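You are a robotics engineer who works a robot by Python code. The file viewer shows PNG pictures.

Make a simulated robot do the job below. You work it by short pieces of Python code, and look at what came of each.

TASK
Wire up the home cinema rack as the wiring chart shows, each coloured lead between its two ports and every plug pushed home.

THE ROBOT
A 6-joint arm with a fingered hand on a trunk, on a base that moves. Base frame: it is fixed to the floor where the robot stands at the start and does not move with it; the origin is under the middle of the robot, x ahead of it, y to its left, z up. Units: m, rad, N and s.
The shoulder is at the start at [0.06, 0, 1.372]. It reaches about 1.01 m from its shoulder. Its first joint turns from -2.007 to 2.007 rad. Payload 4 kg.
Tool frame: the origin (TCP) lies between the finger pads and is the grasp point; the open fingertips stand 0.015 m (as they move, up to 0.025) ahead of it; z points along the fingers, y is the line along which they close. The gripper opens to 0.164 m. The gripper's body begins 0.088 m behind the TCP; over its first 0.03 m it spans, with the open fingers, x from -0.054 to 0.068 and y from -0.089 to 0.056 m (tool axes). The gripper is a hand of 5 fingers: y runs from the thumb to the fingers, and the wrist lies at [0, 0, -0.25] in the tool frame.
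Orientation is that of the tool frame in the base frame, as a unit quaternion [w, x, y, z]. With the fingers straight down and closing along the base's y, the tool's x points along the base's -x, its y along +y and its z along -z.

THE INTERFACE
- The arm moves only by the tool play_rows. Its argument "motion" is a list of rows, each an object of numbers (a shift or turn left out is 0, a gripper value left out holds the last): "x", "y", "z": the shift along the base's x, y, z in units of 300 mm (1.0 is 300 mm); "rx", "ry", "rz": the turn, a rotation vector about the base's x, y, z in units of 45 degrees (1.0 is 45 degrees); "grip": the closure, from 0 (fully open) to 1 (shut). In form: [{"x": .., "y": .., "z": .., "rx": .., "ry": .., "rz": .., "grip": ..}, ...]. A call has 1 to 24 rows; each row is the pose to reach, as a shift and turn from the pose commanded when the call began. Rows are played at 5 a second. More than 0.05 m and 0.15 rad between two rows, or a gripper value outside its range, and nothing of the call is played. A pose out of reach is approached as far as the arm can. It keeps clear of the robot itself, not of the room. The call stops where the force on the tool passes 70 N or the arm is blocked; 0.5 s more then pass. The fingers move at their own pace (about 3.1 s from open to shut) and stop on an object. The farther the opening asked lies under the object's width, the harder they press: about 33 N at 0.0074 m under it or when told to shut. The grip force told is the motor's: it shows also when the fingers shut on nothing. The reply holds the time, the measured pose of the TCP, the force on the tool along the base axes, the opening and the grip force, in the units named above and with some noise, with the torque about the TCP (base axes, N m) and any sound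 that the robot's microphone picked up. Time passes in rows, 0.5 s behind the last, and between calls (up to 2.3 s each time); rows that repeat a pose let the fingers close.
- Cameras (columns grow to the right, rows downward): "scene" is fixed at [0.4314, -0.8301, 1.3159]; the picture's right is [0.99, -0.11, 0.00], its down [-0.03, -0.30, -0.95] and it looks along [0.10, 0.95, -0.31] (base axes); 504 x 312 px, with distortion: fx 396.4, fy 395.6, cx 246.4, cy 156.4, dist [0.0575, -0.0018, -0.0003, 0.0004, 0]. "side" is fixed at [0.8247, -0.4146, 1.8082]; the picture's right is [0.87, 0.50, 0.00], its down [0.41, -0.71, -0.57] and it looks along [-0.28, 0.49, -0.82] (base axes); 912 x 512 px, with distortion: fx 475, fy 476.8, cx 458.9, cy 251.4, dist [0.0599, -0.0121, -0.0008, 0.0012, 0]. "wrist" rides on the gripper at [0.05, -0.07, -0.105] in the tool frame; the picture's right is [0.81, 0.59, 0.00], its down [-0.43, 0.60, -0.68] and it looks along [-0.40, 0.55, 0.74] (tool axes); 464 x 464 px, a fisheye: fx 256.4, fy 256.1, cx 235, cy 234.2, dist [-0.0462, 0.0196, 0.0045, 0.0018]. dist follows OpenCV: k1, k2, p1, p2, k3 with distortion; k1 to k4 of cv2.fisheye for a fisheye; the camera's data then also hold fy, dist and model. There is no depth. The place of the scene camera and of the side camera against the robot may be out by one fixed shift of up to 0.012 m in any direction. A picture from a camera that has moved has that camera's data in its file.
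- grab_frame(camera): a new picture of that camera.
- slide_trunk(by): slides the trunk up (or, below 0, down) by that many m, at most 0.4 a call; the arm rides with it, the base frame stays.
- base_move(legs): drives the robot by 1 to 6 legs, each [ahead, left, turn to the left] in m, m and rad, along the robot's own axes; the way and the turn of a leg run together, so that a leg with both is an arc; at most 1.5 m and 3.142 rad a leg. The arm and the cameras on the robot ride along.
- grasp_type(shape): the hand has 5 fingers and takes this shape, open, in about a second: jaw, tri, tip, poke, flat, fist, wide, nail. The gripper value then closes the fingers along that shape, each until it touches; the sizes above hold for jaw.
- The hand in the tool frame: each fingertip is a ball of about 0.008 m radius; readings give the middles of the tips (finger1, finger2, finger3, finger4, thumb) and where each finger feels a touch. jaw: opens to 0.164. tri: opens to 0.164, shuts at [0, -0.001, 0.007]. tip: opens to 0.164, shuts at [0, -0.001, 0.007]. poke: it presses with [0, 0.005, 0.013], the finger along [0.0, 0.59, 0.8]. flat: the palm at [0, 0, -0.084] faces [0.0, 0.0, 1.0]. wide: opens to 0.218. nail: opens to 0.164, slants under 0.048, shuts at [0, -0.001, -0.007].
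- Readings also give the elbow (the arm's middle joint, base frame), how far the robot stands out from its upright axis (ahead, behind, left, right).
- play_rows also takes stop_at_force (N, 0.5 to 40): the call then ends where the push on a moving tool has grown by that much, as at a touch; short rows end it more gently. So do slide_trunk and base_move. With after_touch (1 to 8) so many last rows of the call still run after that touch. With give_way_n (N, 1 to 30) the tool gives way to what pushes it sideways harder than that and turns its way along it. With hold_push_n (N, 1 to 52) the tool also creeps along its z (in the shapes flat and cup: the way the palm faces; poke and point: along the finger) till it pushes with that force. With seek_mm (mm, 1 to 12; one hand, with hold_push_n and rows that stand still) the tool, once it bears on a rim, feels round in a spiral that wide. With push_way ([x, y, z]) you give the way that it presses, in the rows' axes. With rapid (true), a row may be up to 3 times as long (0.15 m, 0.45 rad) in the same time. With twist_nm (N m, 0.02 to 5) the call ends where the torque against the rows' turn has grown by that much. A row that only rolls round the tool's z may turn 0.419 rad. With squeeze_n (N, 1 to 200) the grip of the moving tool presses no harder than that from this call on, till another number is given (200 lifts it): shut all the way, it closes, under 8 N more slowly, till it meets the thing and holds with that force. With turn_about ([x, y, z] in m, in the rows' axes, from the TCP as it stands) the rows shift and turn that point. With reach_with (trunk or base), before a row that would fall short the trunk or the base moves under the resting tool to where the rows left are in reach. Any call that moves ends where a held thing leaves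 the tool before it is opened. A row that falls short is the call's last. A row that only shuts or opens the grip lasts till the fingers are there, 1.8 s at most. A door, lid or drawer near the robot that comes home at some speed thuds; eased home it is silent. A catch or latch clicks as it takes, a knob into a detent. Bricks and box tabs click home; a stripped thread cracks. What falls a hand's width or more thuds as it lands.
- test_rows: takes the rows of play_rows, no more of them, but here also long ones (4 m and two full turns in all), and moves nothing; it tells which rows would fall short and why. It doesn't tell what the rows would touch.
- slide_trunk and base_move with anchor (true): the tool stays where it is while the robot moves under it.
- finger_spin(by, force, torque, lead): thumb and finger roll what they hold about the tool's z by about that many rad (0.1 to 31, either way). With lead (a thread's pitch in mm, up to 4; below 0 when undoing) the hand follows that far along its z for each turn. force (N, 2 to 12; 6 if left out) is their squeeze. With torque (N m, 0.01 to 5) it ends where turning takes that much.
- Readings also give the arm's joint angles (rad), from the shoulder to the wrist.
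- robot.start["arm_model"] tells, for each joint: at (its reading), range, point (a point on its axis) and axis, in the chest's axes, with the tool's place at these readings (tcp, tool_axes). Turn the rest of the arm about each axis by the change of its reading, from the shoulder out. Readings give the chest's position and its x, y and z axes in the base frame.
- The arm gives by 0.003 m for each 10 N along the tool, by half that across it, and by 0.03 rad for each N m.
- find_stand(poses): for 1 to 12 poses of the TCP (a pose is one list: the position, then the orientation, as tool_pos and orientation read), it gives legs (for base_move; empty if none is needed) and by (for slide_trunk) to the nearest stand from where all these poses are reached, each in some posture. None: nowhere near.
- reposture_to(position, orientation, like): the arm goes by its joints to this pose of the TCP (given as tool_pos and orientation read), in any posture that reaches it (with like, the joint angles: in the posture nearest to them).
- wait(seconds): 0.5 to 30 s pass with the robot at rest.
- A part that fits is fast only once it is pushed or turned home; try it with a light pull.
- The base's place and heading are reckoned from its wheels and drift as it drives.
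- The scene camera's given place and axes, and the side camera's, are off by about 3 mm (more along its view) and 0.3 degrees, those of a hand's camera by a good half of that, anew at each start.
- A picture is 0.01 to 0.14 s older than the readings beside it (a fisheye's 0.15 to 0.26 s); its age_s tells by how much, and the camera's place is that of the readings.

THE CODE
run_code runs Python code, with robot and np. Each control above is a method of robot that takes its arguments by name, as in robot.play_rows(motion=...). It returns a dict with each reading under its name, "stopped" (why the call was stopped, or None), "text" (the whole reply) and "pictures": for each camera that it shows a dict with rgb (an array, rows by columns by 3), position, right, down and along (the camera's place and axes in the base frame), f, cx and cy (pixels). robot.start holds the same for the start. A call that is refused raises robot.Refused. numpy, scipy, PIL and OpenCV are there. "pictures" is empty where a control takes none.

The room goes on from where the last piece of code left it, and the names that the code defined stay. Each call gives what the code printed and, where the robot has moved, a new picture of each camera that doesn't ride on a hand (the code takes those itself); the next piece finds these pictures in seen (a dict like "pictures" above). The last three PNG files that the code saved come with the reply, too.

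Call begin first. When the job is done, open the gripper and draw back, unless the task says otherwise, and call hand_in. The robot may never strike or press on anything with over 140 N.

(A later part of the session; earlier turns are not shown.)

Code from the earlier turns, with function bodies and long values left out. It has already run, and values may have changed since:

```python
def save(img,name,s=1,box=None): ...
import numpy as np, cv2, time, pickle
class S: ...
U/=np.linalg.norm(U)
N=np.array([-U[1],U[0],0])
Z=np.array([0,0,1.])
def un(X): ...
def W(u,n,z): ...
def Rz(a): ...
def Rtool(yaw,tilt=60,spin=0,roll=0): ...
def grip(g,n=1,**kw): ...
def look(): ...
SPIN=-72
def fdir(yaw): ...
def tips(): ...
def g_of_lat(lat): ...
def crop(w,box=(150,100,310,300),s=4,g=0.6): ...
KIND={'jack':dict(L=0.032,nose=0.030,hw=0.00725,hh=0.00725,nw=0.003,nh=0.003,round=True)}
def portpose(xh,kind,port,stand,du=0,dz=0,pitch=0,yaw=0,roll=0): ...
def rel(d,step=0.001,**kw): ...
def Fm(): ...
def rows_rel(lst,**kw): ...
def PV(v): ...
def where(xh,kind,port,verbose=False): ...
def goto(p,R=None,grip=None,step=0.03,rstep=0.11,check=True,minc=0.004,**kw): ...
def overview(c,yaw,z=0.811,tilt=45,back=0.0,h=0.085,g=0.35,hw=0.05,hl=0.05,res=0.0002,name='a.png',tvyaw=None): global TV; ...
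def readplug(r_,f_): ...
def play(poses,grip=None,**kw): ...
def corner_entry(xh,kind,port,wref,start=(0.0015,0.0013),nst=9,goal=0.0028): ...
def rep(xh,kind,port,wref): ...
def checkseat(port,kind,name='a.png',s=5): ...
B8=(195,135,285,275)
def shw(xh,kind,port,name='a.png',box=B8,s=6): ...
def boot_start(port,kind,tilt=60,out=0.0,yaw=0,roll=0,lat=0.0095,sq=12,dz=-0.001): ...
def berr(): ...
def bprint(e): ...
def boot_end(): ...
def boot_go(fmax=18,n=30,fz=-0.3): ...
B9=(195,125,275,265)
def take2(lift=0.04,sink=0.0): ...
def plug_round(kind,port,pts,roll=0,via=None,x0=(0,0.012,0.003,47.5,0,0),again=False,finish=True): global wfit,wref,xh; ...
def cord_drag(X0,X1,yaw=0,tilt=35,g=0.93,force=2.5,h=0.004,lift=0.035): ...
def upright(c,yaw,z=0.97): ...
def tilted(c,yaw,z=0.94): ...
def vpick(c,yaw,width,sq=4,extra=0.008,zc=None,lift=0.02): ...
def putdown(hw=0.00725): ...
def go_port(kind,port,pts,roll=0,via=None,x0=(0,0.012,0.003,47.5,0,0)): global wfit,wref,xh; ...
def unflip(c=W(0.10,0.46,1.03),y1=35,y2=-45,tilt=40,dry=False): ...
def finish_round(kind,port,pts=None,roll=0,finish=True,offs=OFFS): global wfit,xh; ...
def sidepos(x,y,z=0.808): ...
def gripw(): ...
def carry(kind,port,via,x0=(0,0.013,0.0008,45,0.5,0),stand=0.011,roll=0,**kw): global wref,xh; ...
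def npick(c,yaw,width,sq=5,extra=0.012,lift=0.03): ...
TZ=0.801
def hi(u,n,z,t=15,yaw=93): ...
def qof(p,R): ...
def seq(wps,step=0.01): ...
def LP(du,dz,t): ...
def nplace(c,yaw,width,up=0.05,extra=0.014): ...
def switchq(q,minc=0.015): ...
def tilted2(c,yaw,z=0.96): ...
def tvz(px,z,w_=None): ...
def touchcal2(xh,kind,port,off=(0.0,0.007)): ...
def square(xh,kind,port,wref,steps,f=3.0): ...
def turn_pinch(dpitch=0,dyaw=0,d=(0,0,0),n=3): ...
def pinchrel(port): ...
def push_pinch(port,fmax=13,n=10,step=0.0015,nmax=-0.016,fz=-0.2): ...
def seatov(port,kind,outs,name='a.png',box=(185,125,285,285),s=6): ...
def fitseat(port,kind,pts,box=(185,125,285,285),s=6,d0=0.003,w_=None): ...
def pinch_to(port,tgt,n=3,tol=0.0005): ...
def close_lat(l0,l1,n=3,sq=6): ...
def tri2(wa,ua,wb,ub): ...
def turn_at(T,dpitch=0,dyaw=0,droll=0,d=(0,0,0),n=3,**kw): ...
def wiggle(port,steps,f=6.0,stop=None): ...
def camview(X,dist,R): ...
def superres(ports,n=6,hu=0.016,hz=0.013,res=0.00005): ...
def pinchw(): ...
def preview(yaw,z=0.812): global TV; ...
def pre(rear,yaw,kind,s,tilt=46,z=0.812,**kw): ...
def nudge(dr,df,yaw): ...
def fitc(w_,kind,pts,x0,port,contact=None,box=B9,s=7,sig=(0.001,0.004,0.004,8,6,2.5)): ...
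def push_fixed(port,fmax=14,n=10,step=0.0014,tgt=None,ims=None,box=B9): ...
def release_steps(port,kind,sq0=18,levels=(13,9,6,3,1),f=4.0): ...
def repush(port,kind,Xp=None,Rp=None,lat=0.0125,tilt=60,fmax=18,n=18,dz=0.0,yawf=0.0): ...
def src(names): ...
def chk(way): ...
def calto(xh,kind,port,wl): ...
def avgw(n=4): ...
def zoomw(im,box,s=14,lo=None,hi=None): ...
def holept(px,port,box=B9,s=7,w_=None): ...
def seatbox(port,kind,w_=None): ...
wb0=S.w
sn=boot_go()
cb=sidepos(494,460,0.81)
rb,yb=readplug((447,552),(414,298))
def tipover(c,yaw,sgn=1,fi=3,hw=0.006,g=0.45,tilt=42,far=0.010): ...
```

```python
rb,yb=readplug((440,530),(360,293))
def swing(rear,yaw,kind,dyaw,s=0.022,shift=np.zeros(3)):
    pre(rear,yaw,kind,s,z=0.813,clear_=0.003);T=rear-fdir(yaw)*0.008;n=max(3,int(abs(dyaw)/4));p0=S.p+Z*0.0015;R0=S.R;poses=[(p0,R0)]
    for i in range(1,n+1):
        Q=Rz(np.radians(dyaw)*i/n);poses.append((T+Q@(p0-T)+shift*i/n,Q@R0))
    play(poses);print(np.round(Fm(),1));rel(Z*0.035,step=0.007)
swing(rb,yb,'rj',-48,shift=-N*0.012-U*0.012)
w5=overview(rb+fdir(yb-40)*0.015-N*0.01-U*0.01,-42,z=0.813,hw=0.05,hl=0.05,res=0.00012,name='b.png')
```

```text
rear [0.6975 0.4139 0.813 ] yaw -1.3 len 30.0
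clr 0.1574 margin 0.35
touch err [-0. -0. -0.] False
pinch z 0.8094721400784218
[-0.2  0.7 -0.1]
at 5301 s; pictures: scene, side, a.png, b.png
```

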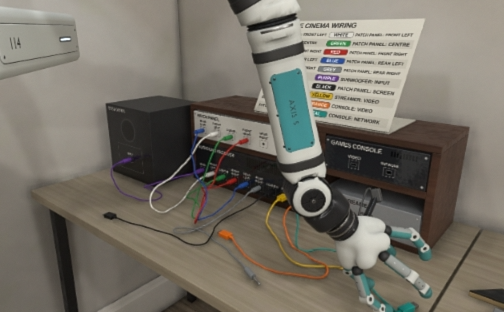

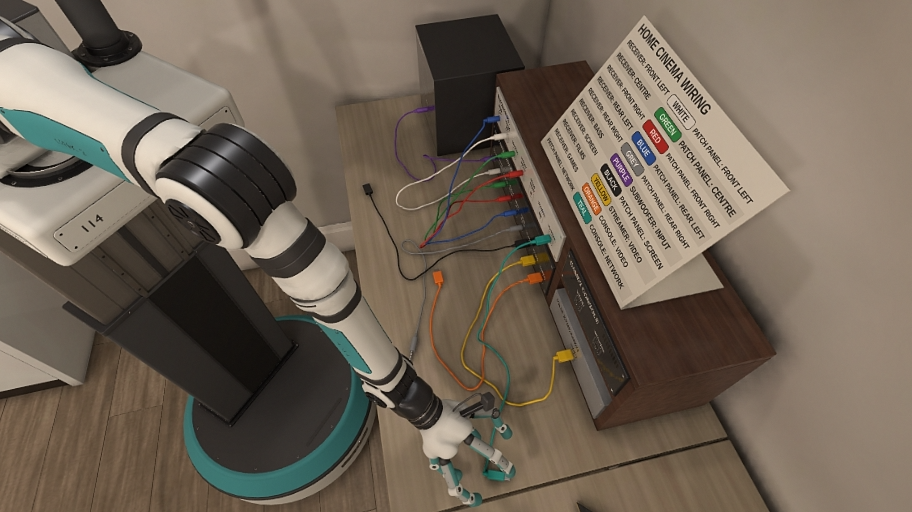

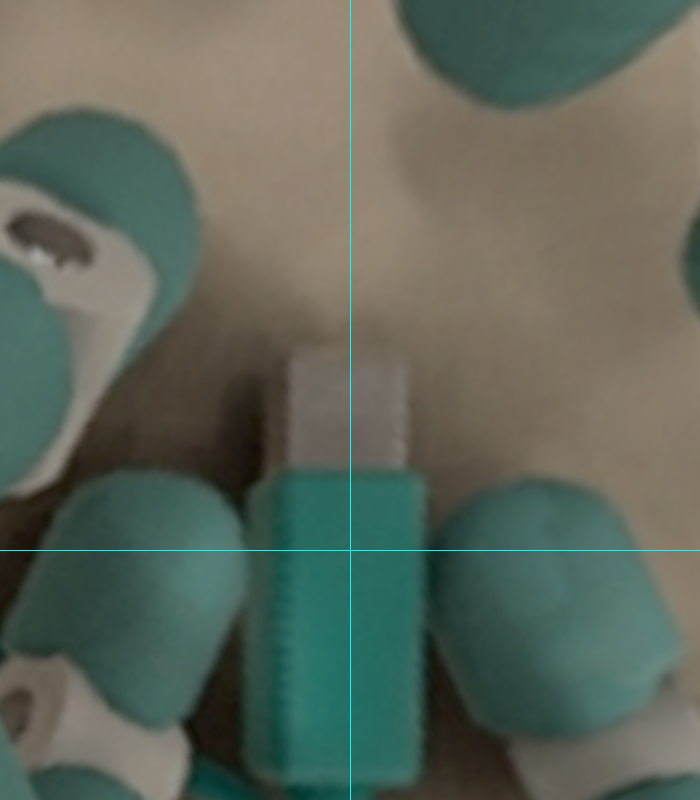

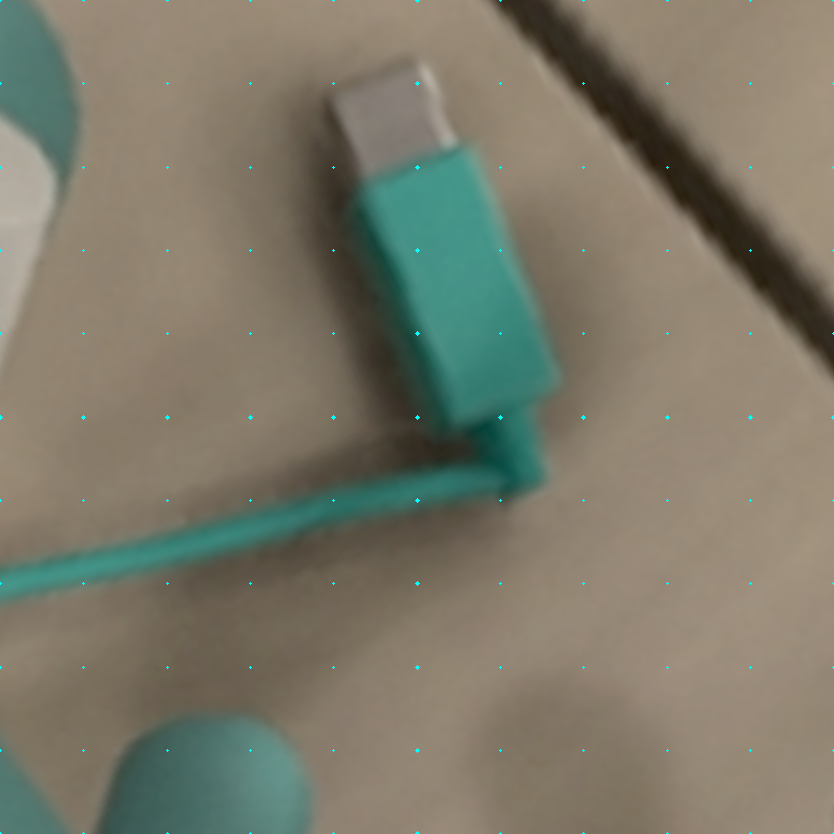

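```python
rb,yb=readplug((507,400),(416,164))
pre(rb,yb,'rj',0.0045,z=0.813,clear_=0.003)
```

```text
rear [0.7068 0.4094 0.813 ] yaw -20.9 len 30.4
clr 0.1854 margin 0.75
touch err [ 1.7 -0.9 -0.1] False
pinch z 0.8093997464154965
at 5311 s; pictures: scene, side, a.png
```

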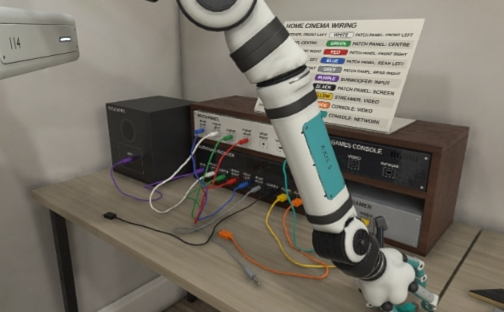

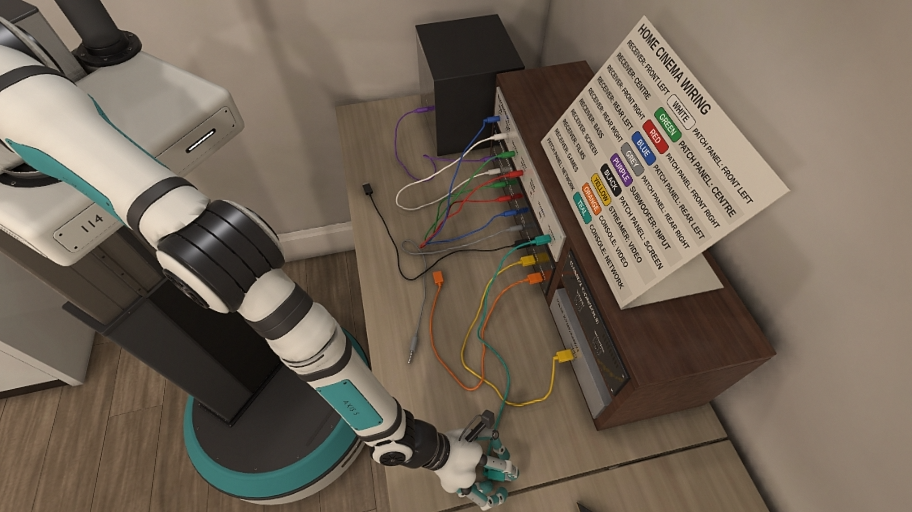

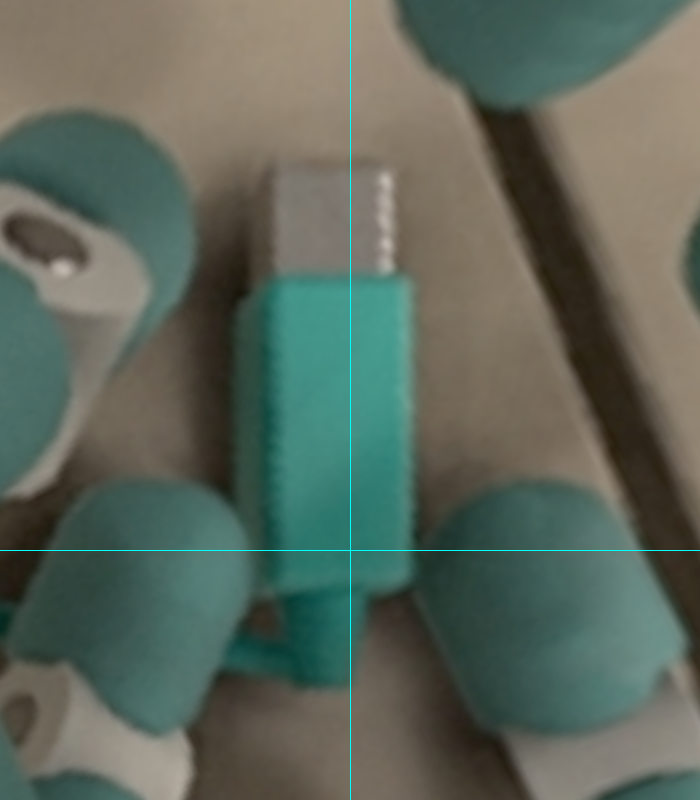

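```python
take2();print(gripw())
```

```text
t 5315.9 tips [[0, -22, 6], [20, -8, 6], [14, 18, 7], [-14, 17, 7], [-22, -7, 7]] op 0.0293 gf 0.0 touch [None, None, [8, 20, 7], [-7, 17, 7], None]
[0.3 0.5 2.3]
 t 5319.6 tips [[-1, -11, 2], [11, -4, 4], [13, 12, 6], [-12, 8, 6], [-14, -4, 4]] op 0.0194 gf 6.2 touch [None, None, [8, 10, 5], [-9, 8, 5], None]
[-0.1 -0.1  0.1]
 t 5328.5 tips [[-1, -10, 3], [10, -3, 2], [14, 10, 5], [-12, 8, 6], [-11, -4, 3]] op 0.0194 gf 8.9 touch [None, None, [9, 8, 5], [-9, 7, 5], None]
0.025766839154230774
at 5329 s; pictures: scene, side, a.png
```

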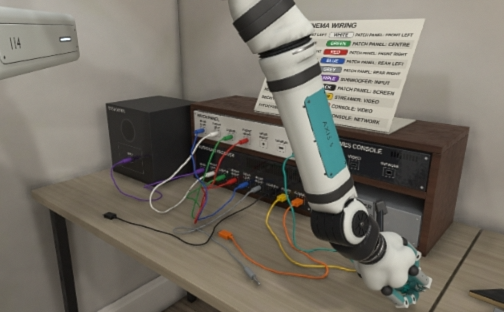

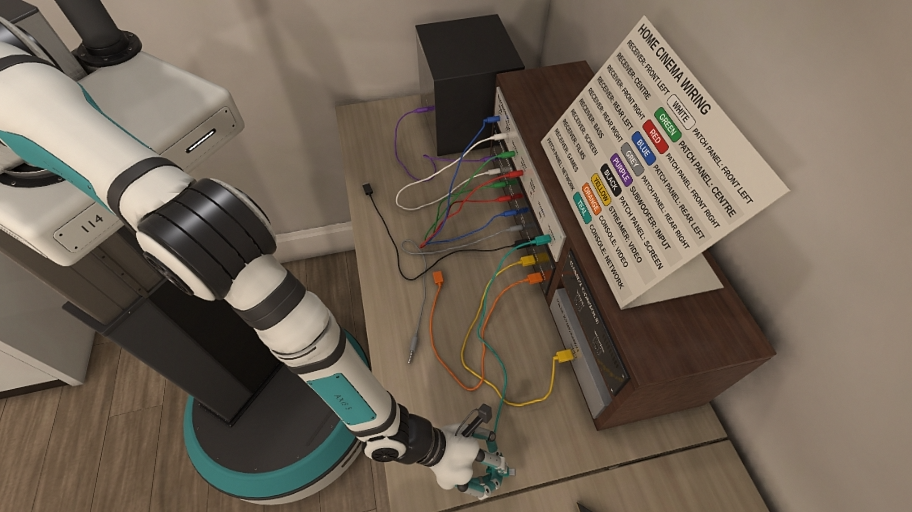

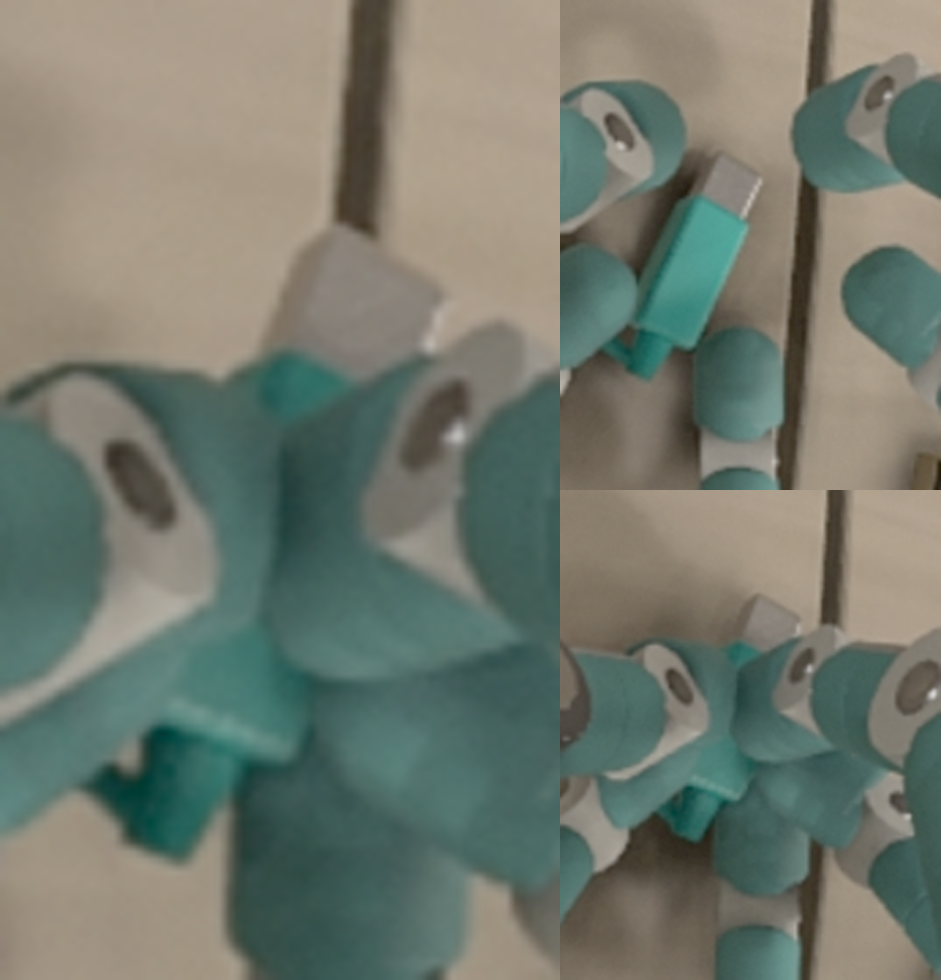

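```python
carry('rj','C_NET',[(0.67,0.41,0.93,-20),(0.60,0.47,0.99,-14)],x0=(0,0.011,0.004,45,6,0),stand=0.022,yaw=-3);print(S.q)
```

```text
loc n=10 d(unz)mm [1.1 0.8 2. ] sd [0.2 0.2 0.2] rot [ 0.06  0.   -0.05] med px 0.13
[  2.5 -24.3  -0.6]
 t 5339.0 tips [[-1, -10, 3], [10, -3, 2], [14, 10, 5], [-12, 8, 6], [-11, -4, 3]] op 0.0194 gf 8.6 touch [None, None, [8, 9, 5], [-9, 7, 6], None]
[-0.236  1.283  0.     1.332 -0.869 -0.344  2.459]
at 5339 s; pictures: scene, side, b.png
```

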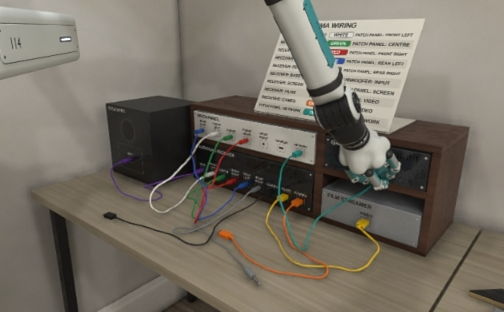

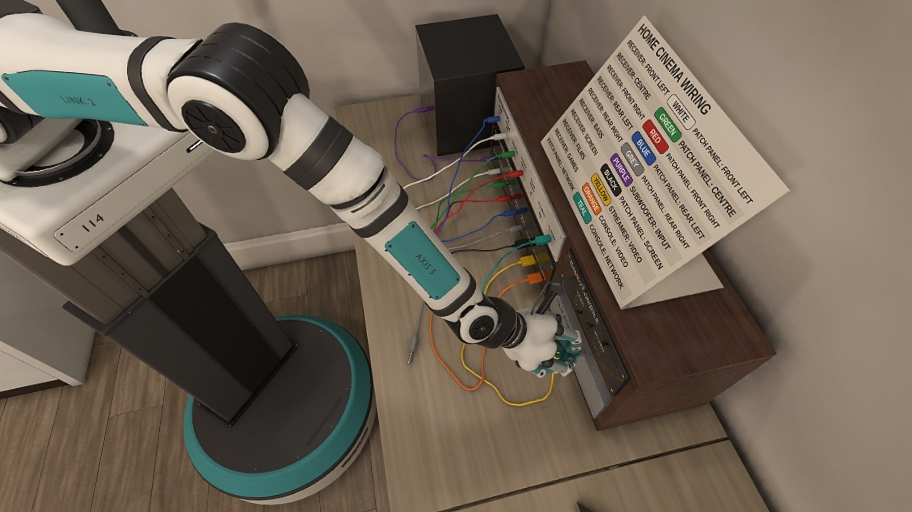

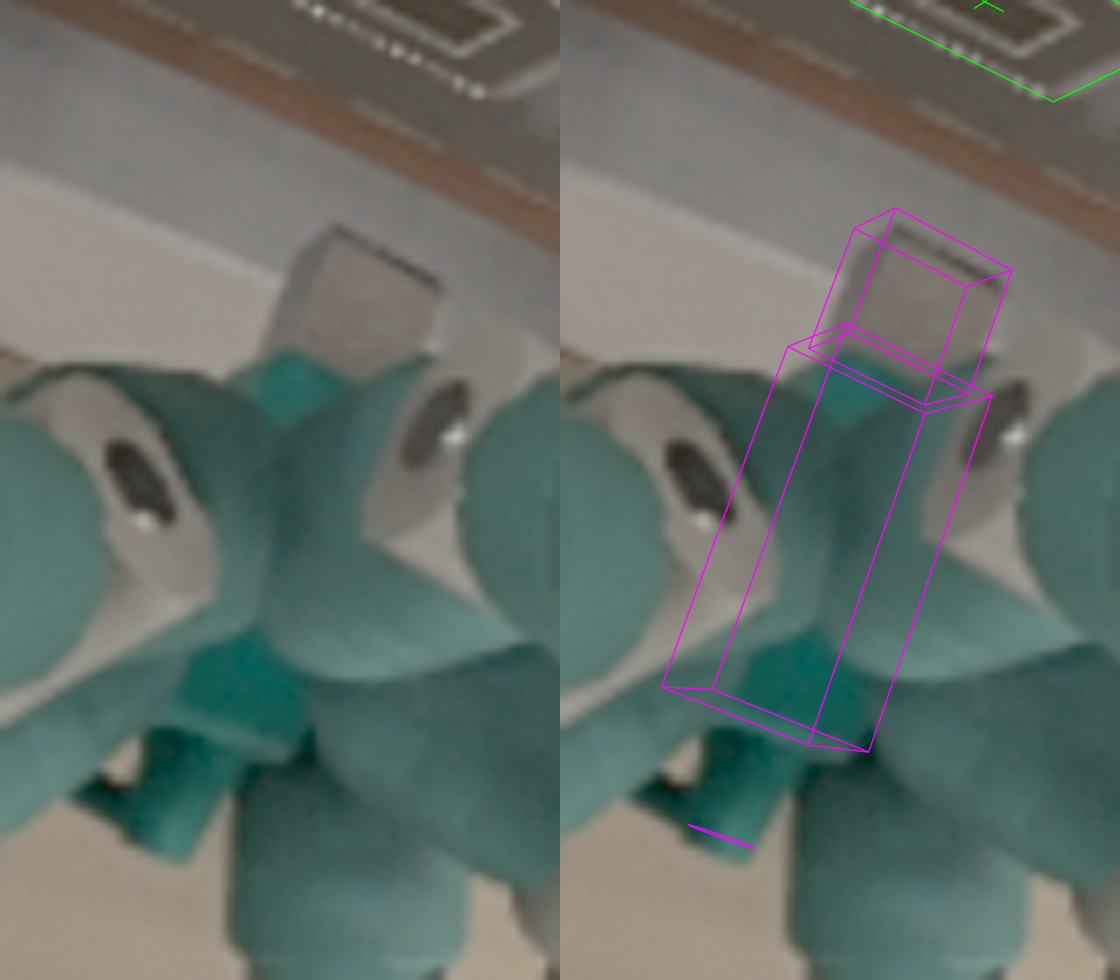

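```python
pts=dict(nTL=(335,223),nTR=(446,288),nBL=(295,254,0.8),bTL=(287,347,0.8),bBL=(226,378,1.0),sh=(348,378),rtop=(175,715),rtop_=(285,759),boot=(152,850,1.0))
xh=fitc(S.wl,'rj',pts,(0,0.011,0.004,45,5,0),'C_NET',sig=(0.001,0.002,0.002,6,4,3));wf=S.wl
x2=touchcal2(xh,'rj','C_NET',off=(0.0,0.006));wt=S.wl
shw(xh,'rj','C_NET','b.png',box=B9,s=7);tips()
```

```text
fit [ 0.4 12.3  3.5] [46.1  5.1 -0.6] sd [0.5 0.7 1.1 1.2 0.7 1.9] res [-0.6  1.4  0.7  0.8 -0.5 -0.8 -0.6 -1.  -0.1 -1.7  0.9  0.1 -0.4  0.5  0.2] tip [  3.4 -25.6  -1.9]
servo 2 [ 0.6 -7.   6.7]
touch [-1.2 -1.9  6.9] [ 0.2 -0.8  0.1] True
cal [ 1.8 13.8  7.4]
 t 5351.6 tips [[-1, -10, 3], [10, -3, 2], [14, 10, 5], [-12, 8, 6], [-11, -4, 3]] op 0.0194 gf 9.2 touch [None, None, [9, 9, 5], [-9, 7, 5], None]
at 5352 s; pictures: scene, side, b.png
```

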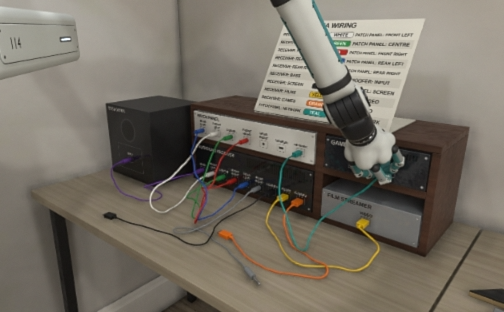

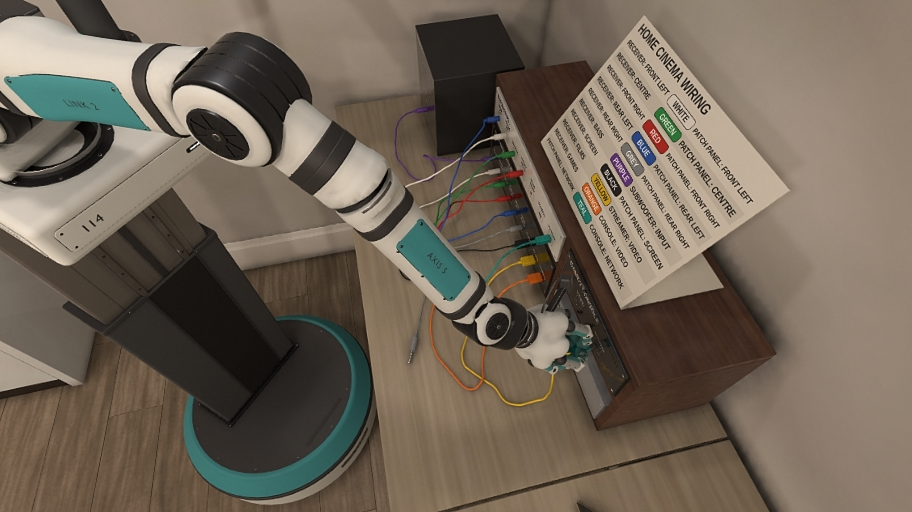

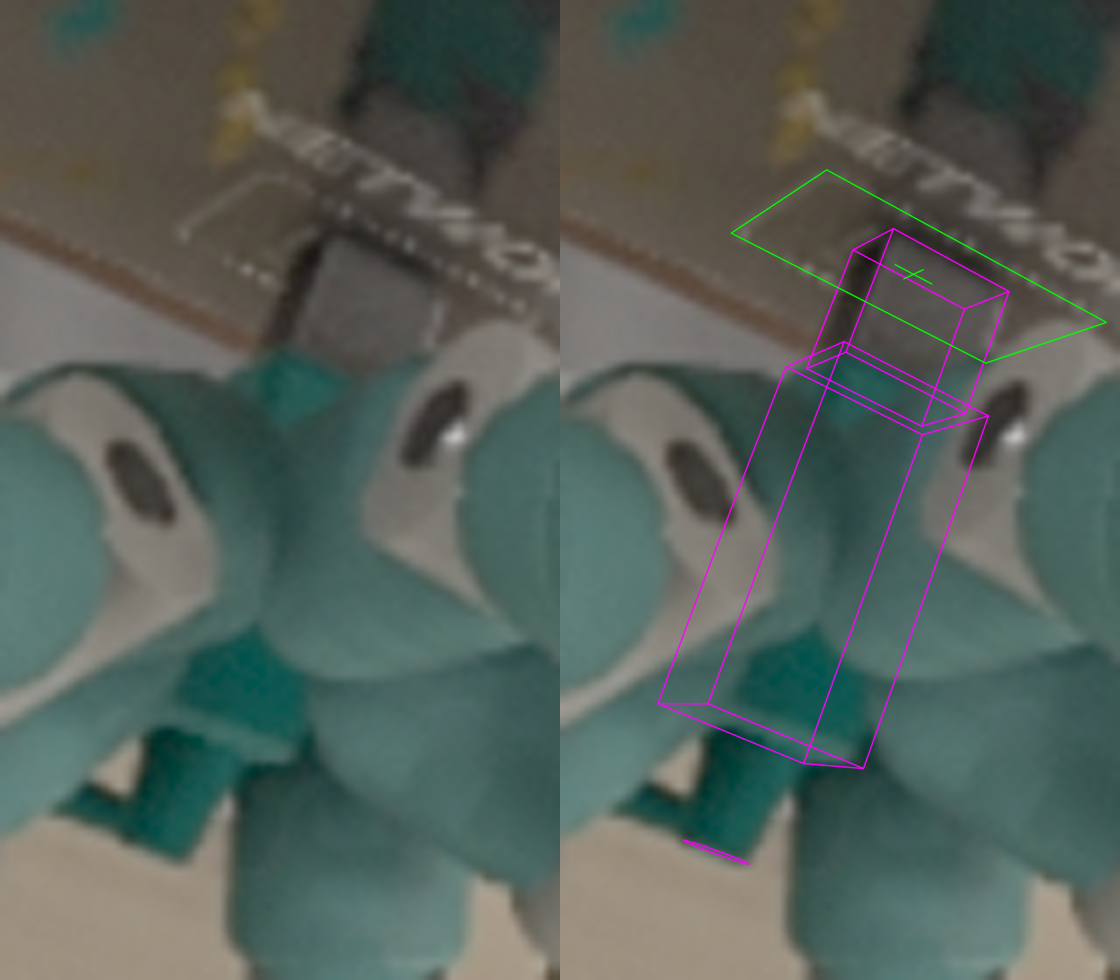

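```python
xh=fitc(wt,'rj',pts,xh,'C_NET',contact=-0.0002,sig=(0.001,0.002,0.002,3,2,1.5));xh=calto(xh,'rj','C_NET',wt)
p,R=portpose(xh,'rj','C_NET',0.006,pitch=6,yaw=-5,du=0.001,dz=0.001);goto(p,R,step=0.004,rstep=0.03)
print(np.round(where(xh,'rj','C_NET')*1000,1));shw(xh,'rj','C_NET','c.png',box=B9,s=7);wref=S.w;wl0=S.wl
print(corner_entry(xh,'rj','C_NET',wref,nst=6,start=(0.0013,0.002)));shw(xh,'rj','C_NET','b.png',box=B9,s=7)
im=avgw(3);save(zoomw(im,(222,138,277,188),16),'a.png')
```

```text
fit [ 1.5 13.8  6.2] [43.7  5.9 -0.6] sd [0.4 0.5 0.7 1.  0.6 1.3] res [-0.6  1.6  0.6  0.4 -0.1 -1.3 -0.7 -0.6  0.2 -2.1  0.5  0.5  0.5  0.8 -0.9 -2.3] tip [-0.8 -1.1  5.6]
cal [ 2.1 14.5  8.1] [-0.1 -0.3  3.8]
[ 3.1 -7.6  0.8]
servo 4 [ 1.3 -3.3  2. ]
[ 1.1 -0.3  2.5] [ 0.4 -2.4 -0.5] slip -0.4 mm (side 0.3 px, ncc 0.98) 0.0194
[ 0.7 -0.3  2.2] [ 0.  -2.8 -0.3] slip -0.4 mm (side 0.3 px, ncc 0.98) 0.0194
[-0.  -0.3  1.9] [ 0.7 -3.3  0.1] slip -0.4 mm (side 0.3 px, ncc 0.97) 0.0194
[-0.9 -0.6  1.5] [0.2 0.1 0. ] slip -0.1 mm (side 0.1 px, ncc 0.99) 0.0194
[-1.3  0.1  1. ] [ 0.5 -0.3 -0. ] slip 0.0 mm (side 0.0 px, ncc 0.98) 0.0194
[-2.   1.5 -0.3] [ 1.2 -1.3 -0.1] slip -0.1 mm (side -0.2 px, ncc 0.98) 0.0194
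False
at 5378 s; pictures: scene, side, c.png, b.png, a.png
```

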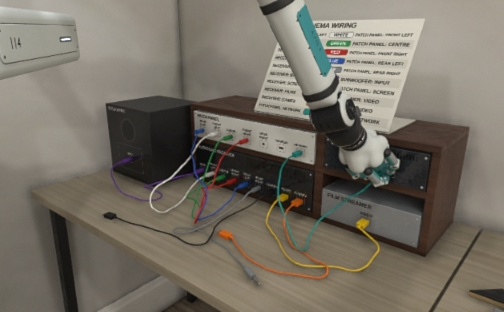

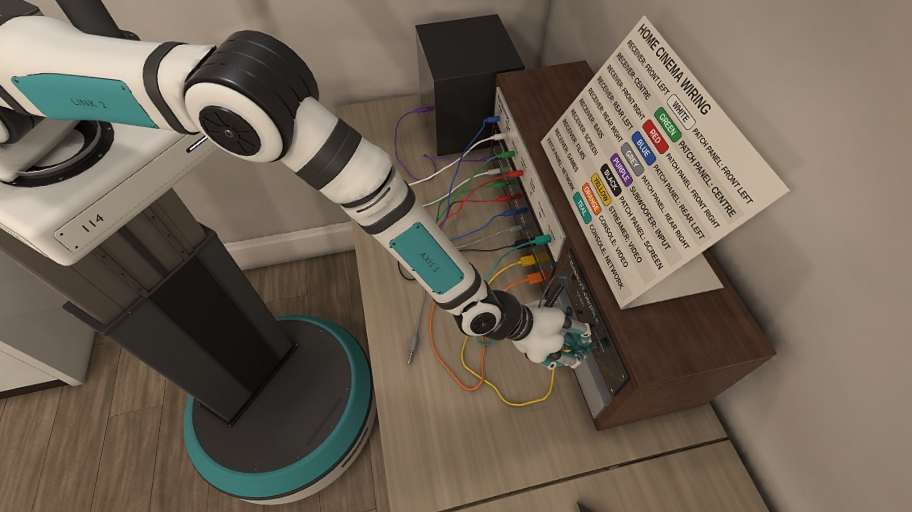

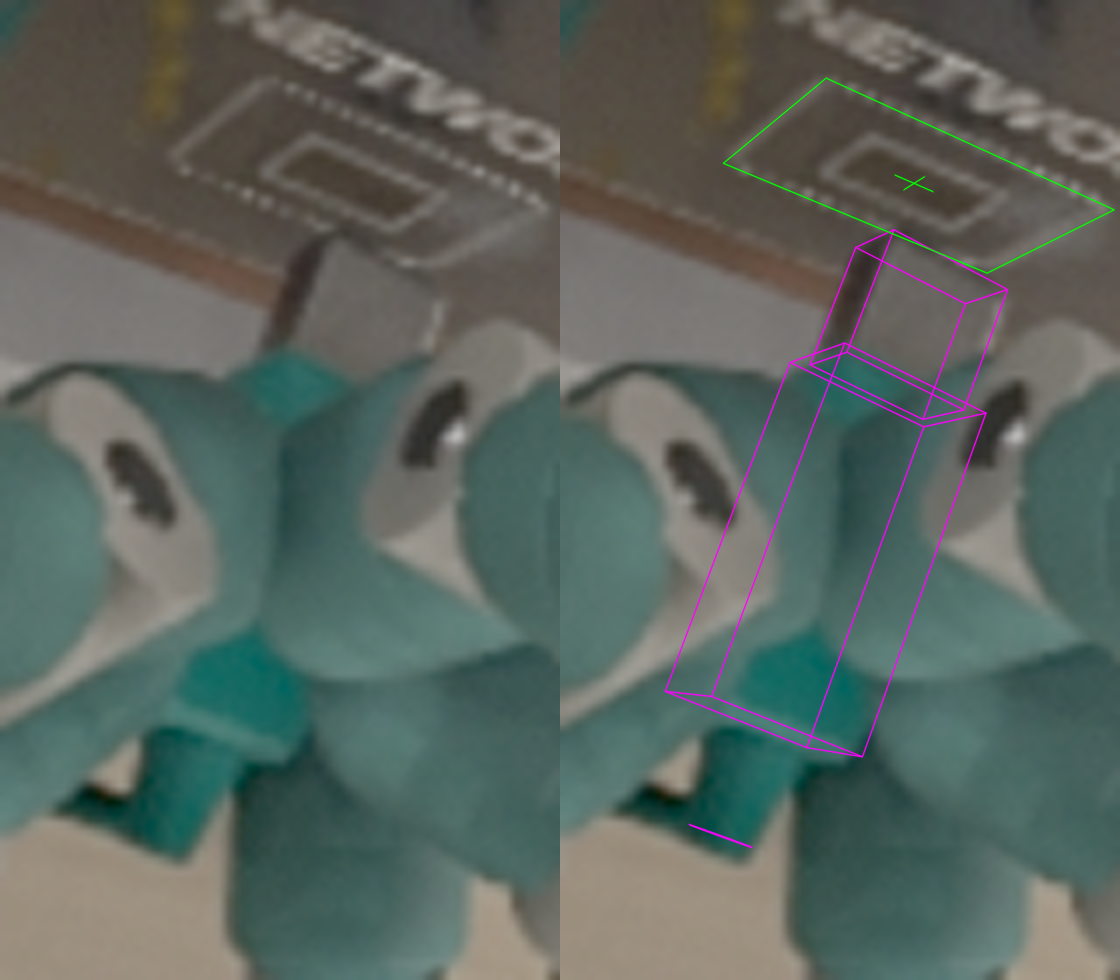

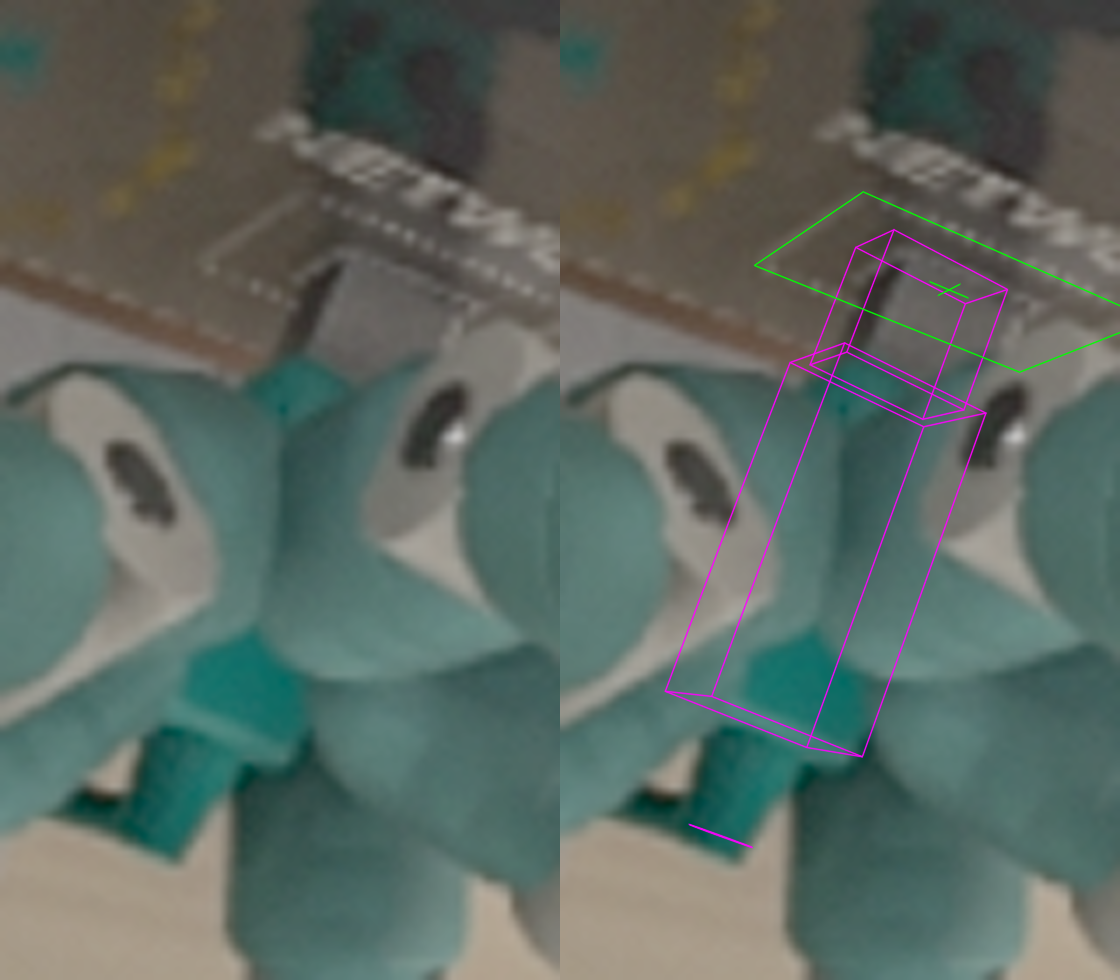

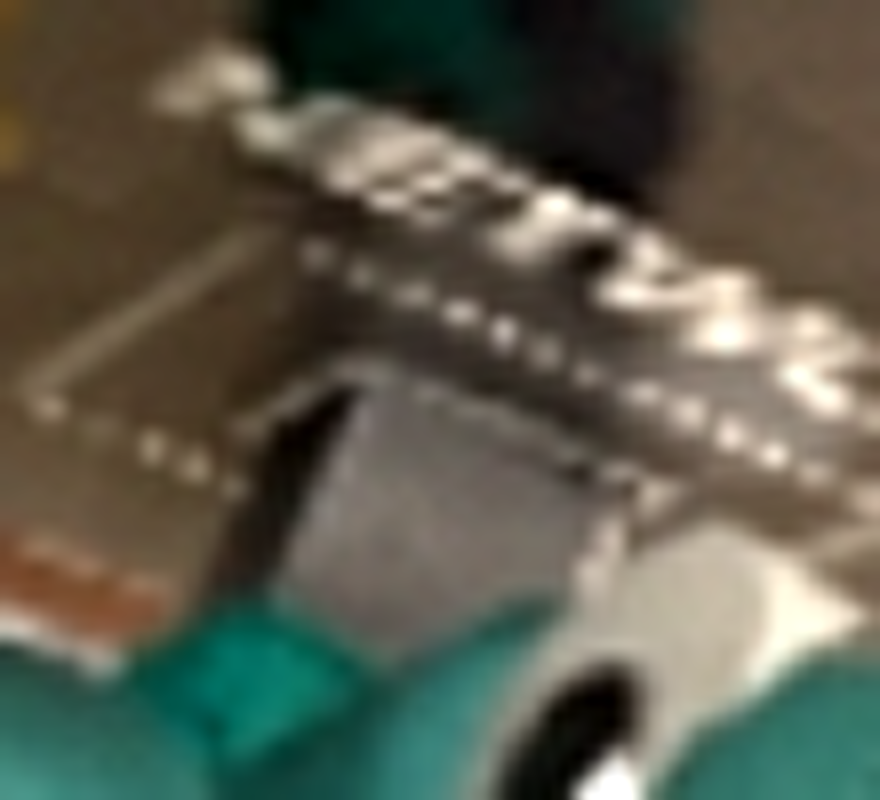

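```python
square(xh,'rj','C_NET',wref,[(2,-1.5),(2,-1.5),(1,-1.5),(0,-1),(0,0),(0,0)],f=4.5);shw(xh,'rj','C_NET','b.png',box=B9,s=7);tips();print(S.q)
```

```text
[-1.   2.6  0.1] F [ 0.3 -1.7 -0.2] yaw -3.3 pitch 4.6 slip -0.3 mm (side 0.2 px, ncc 0.95) 0.0194
[-0.7  3.7  0.2] F [ 0.3 -3.   0. ] yaw -1.4 pitch 2.9 slip -0.4 mm (side 0.3 px, ncc 0.89) 0.0194
[-0.8  4.6  0.2] F [ 0.4 -4.6  0.4] yaw -0.3 pitch 1.4 slip -0.6 mm (side 0.1 px, ncc 0.89) 0.0194
[-0.8  4.8 -0.2] F [ 0.4 -3.   0.4] yaw -0.0 pitch 0.4 slip -0.6 mm (side 0.1 px, ncc 0.90) 0.0194
[-0.4  5.   0.3] F [ 0.  -4.1  0.6] yaw -0.1 pitch 0.4 slip -0.7 mm (side 0.2 px, ncc 0.89) 0.0194
[-1.   5.3  0.6] F [ 1.2 -4.6  0.3] yaw -0.0 pitch 0.4 slip -0.6 mm (side 0.1 px, ncc 0.86) 0.0194
 t 5390.7 tips [[-1, -10, 3], [9, -2, 2], [14, 10, 5], [-12, 8, 6], [-11, -4, 3]] op 0.0194 gf 8.8 touch [None, None, [9, 8, 6], [-9, 7, 5], None]
[-0.255  1.319  0.     1.204 -1.199 -0.297  2.777]
at 5391 s; pictures: scene, side, b.png
```

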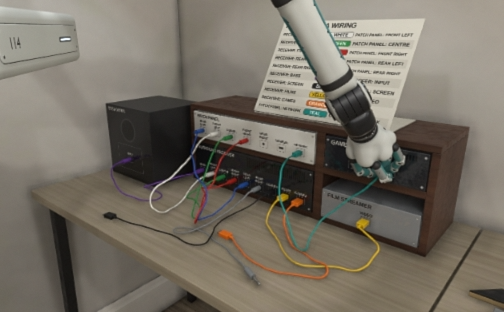

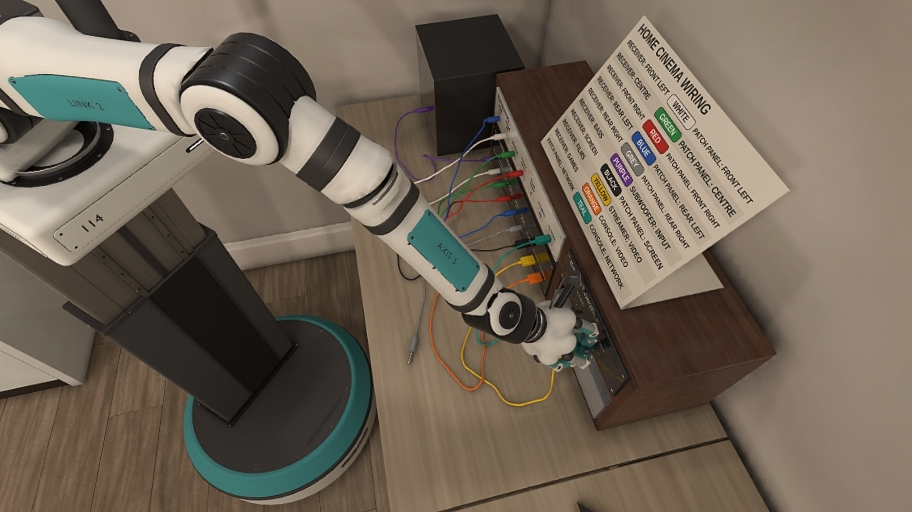

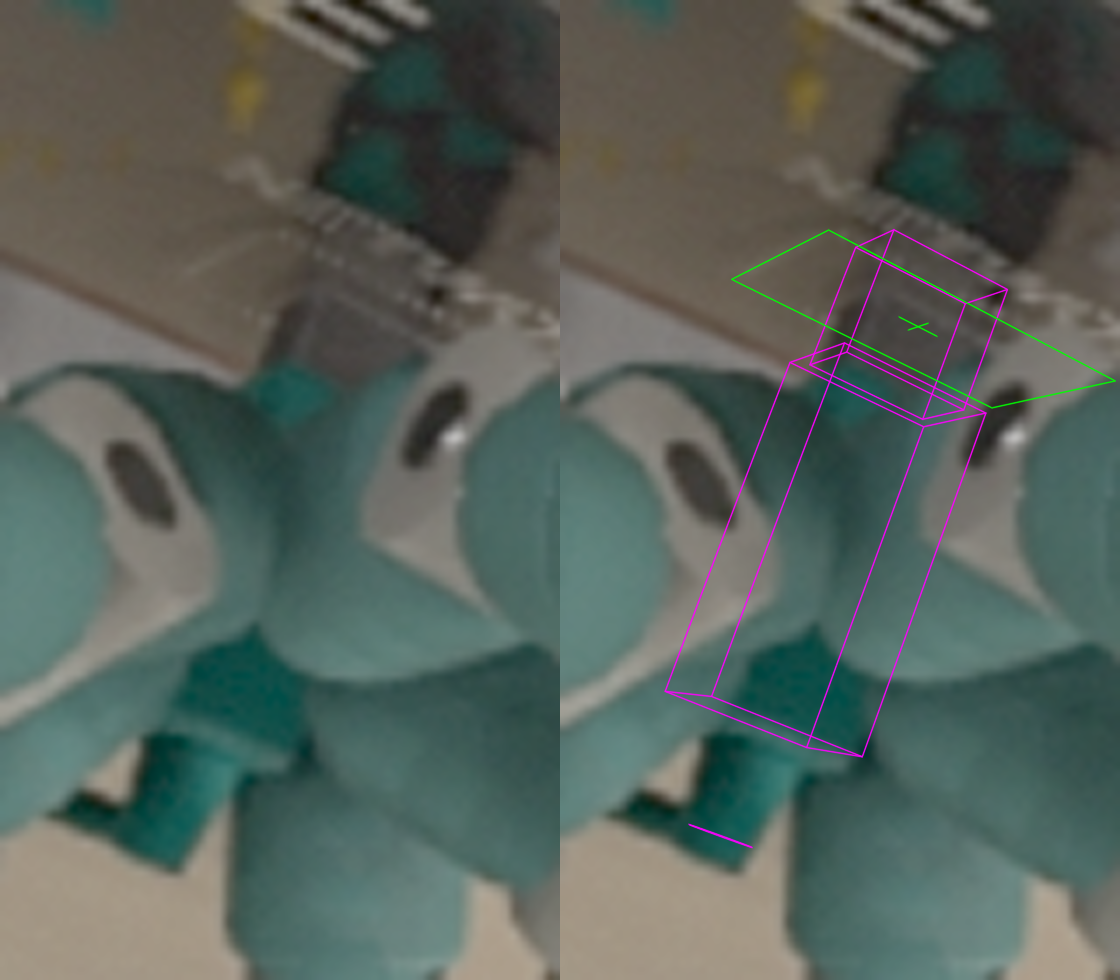

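```python
sn=push_fixed('C_NET',fmax=6.8,n=5,step=0.0013);print(sn);rep(xh,'rj','C_NET',wref);tips();print(S.q)
```

```text
pinch [ -1.9 -35.3   6. ] F [ 1.3 -4.3  0.4] tilt 44.0 [2, 3] 0.0194
pinch [ -1.3 -33.9   5.6] F [ 0.1 -5.4 -0.2] tilt 43.9 [2, 3] 0.0194
pinch [ -1.6 -33.3   6.2] F [ 1.  -7.5  0.1] tilt 43.9 [2, 3] 0.0194
False
[-0.9  7.4  0.6] F [ 1.3 -6.9  0.1] yaw -0.1 pitch 0.3 slip -1.2 mm (side 0.2 px, ncc 0.87) 0.0194
 t 5398.2 tips [[0, -10, 2], [9, -2, 2], [14, 10, 5], [-12, 8, 6], [-11, -4, 3]] op 0.0194 gf 8.8 touch [None, None, [9, 8, 6], [-8, 7, 5], None]
[-0.257  1.326  0.     1.19  -1.225 -0.291  2.806]
at 5398 s; pictures: scene, side, a.png
```

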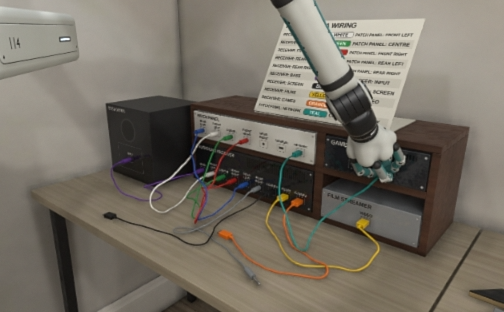

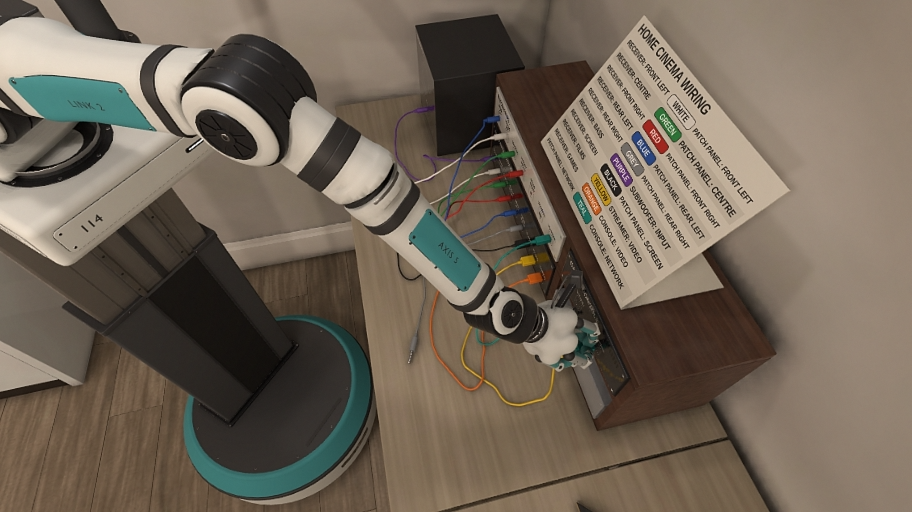

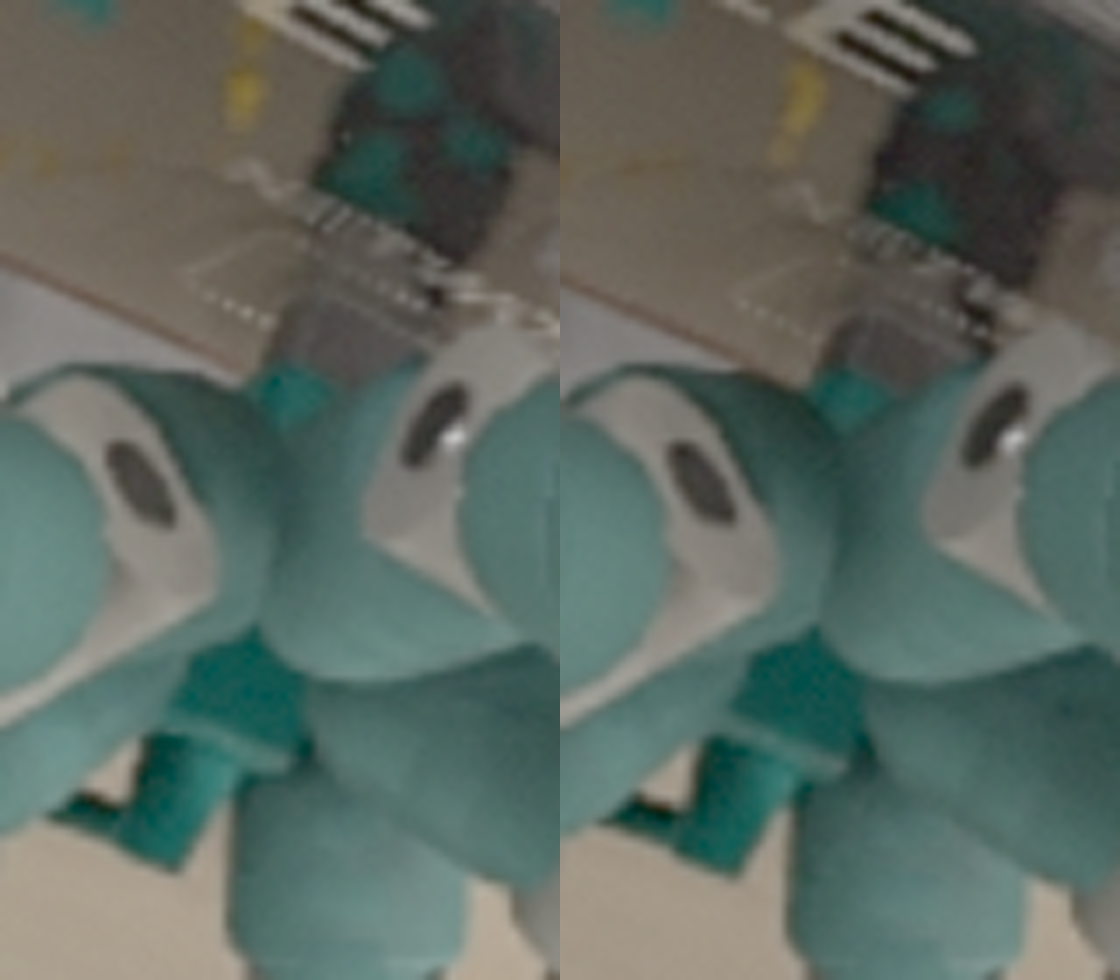

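```python
def release_up(port,kind,sq0=9,levels=(13,9,6,3,1),f=2.0):
    ytab=lambda s:np.interp(s,[1,3,6,9,13,18],[0.0195,0.018,0.0155,0.0125,0.010,0.007])
    t=np.arccos(-S.R[2,2]);prev=sq0
    for s_ in levels:
        if s_>=prev: continue
        dy=ytab(s_)-ytab(prev);prev=s_;F=Fm();ft=f if s_>3 else 1.0
        d=PV((np.clip(F[0]*0.0004,-.0007,.0007),dy*np.cos(t)*0.7+np.clip((ft+F[1])*0.0004,-0.003,0.0015),dy*np.sin(t)+np.clip(F[2]*0.0005,-.001,.001)))
        rows_rel([(d*0.6,1.0),(d,1.0),(d,1.0),(d,1.0)],squeeze_n=s_);pinchrel(port)
    g=g_of_lat(KIND[kind]['hw']+0.0098)
    rows_rel([(PV((0,-0.0005,0.002)),g),(PV((0,-0.002,0.005)),g),(PV((0,-0.004,0.008)),g),(PV((0,-0.006,0.011)),g),(PV((0,-0.006,0.012)),g)]);pinchrel(port)
    rows_rel([(PV((0,-0.003,0.005)),None),(PV((0,-0.010,0.014)),None),(PV((0,-0.018,0.022)),None),(PV((0,-0.026,0.028)),0.6)]+[(PV((0,-0.028,0.030)),0.5)]*3,squeeze_n=6)
release_up('C_NET','rj');checkseat('C_NET','rj',s=7);print(S.q)
```

```text
pinch [ -2.9 -33.7   7.2] F [-0.5 -4.6 -1.5] tilt 44.0 [2, 3] 0.0171
pinch [ -1.9 -33.3   7. ] F [-0.  -3.2 -0.1] tilt 44.0 [2, 3] 0.0191
pinch [ -2.6 -34.1   6.6] F [ 0.2 -1.9 -0.2] tilt 44.1 [2, 3] 0.0183
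pinch [ -4.4 -47.5  11.3] F [ 0.4  0.  -0.2] tilt 44.2 [] 0.0424
[-0.229  1.155  0.     1.41  -1.117 -0.33   2.67 ]
at 5411 s; pictures: scene, side, a.png
```

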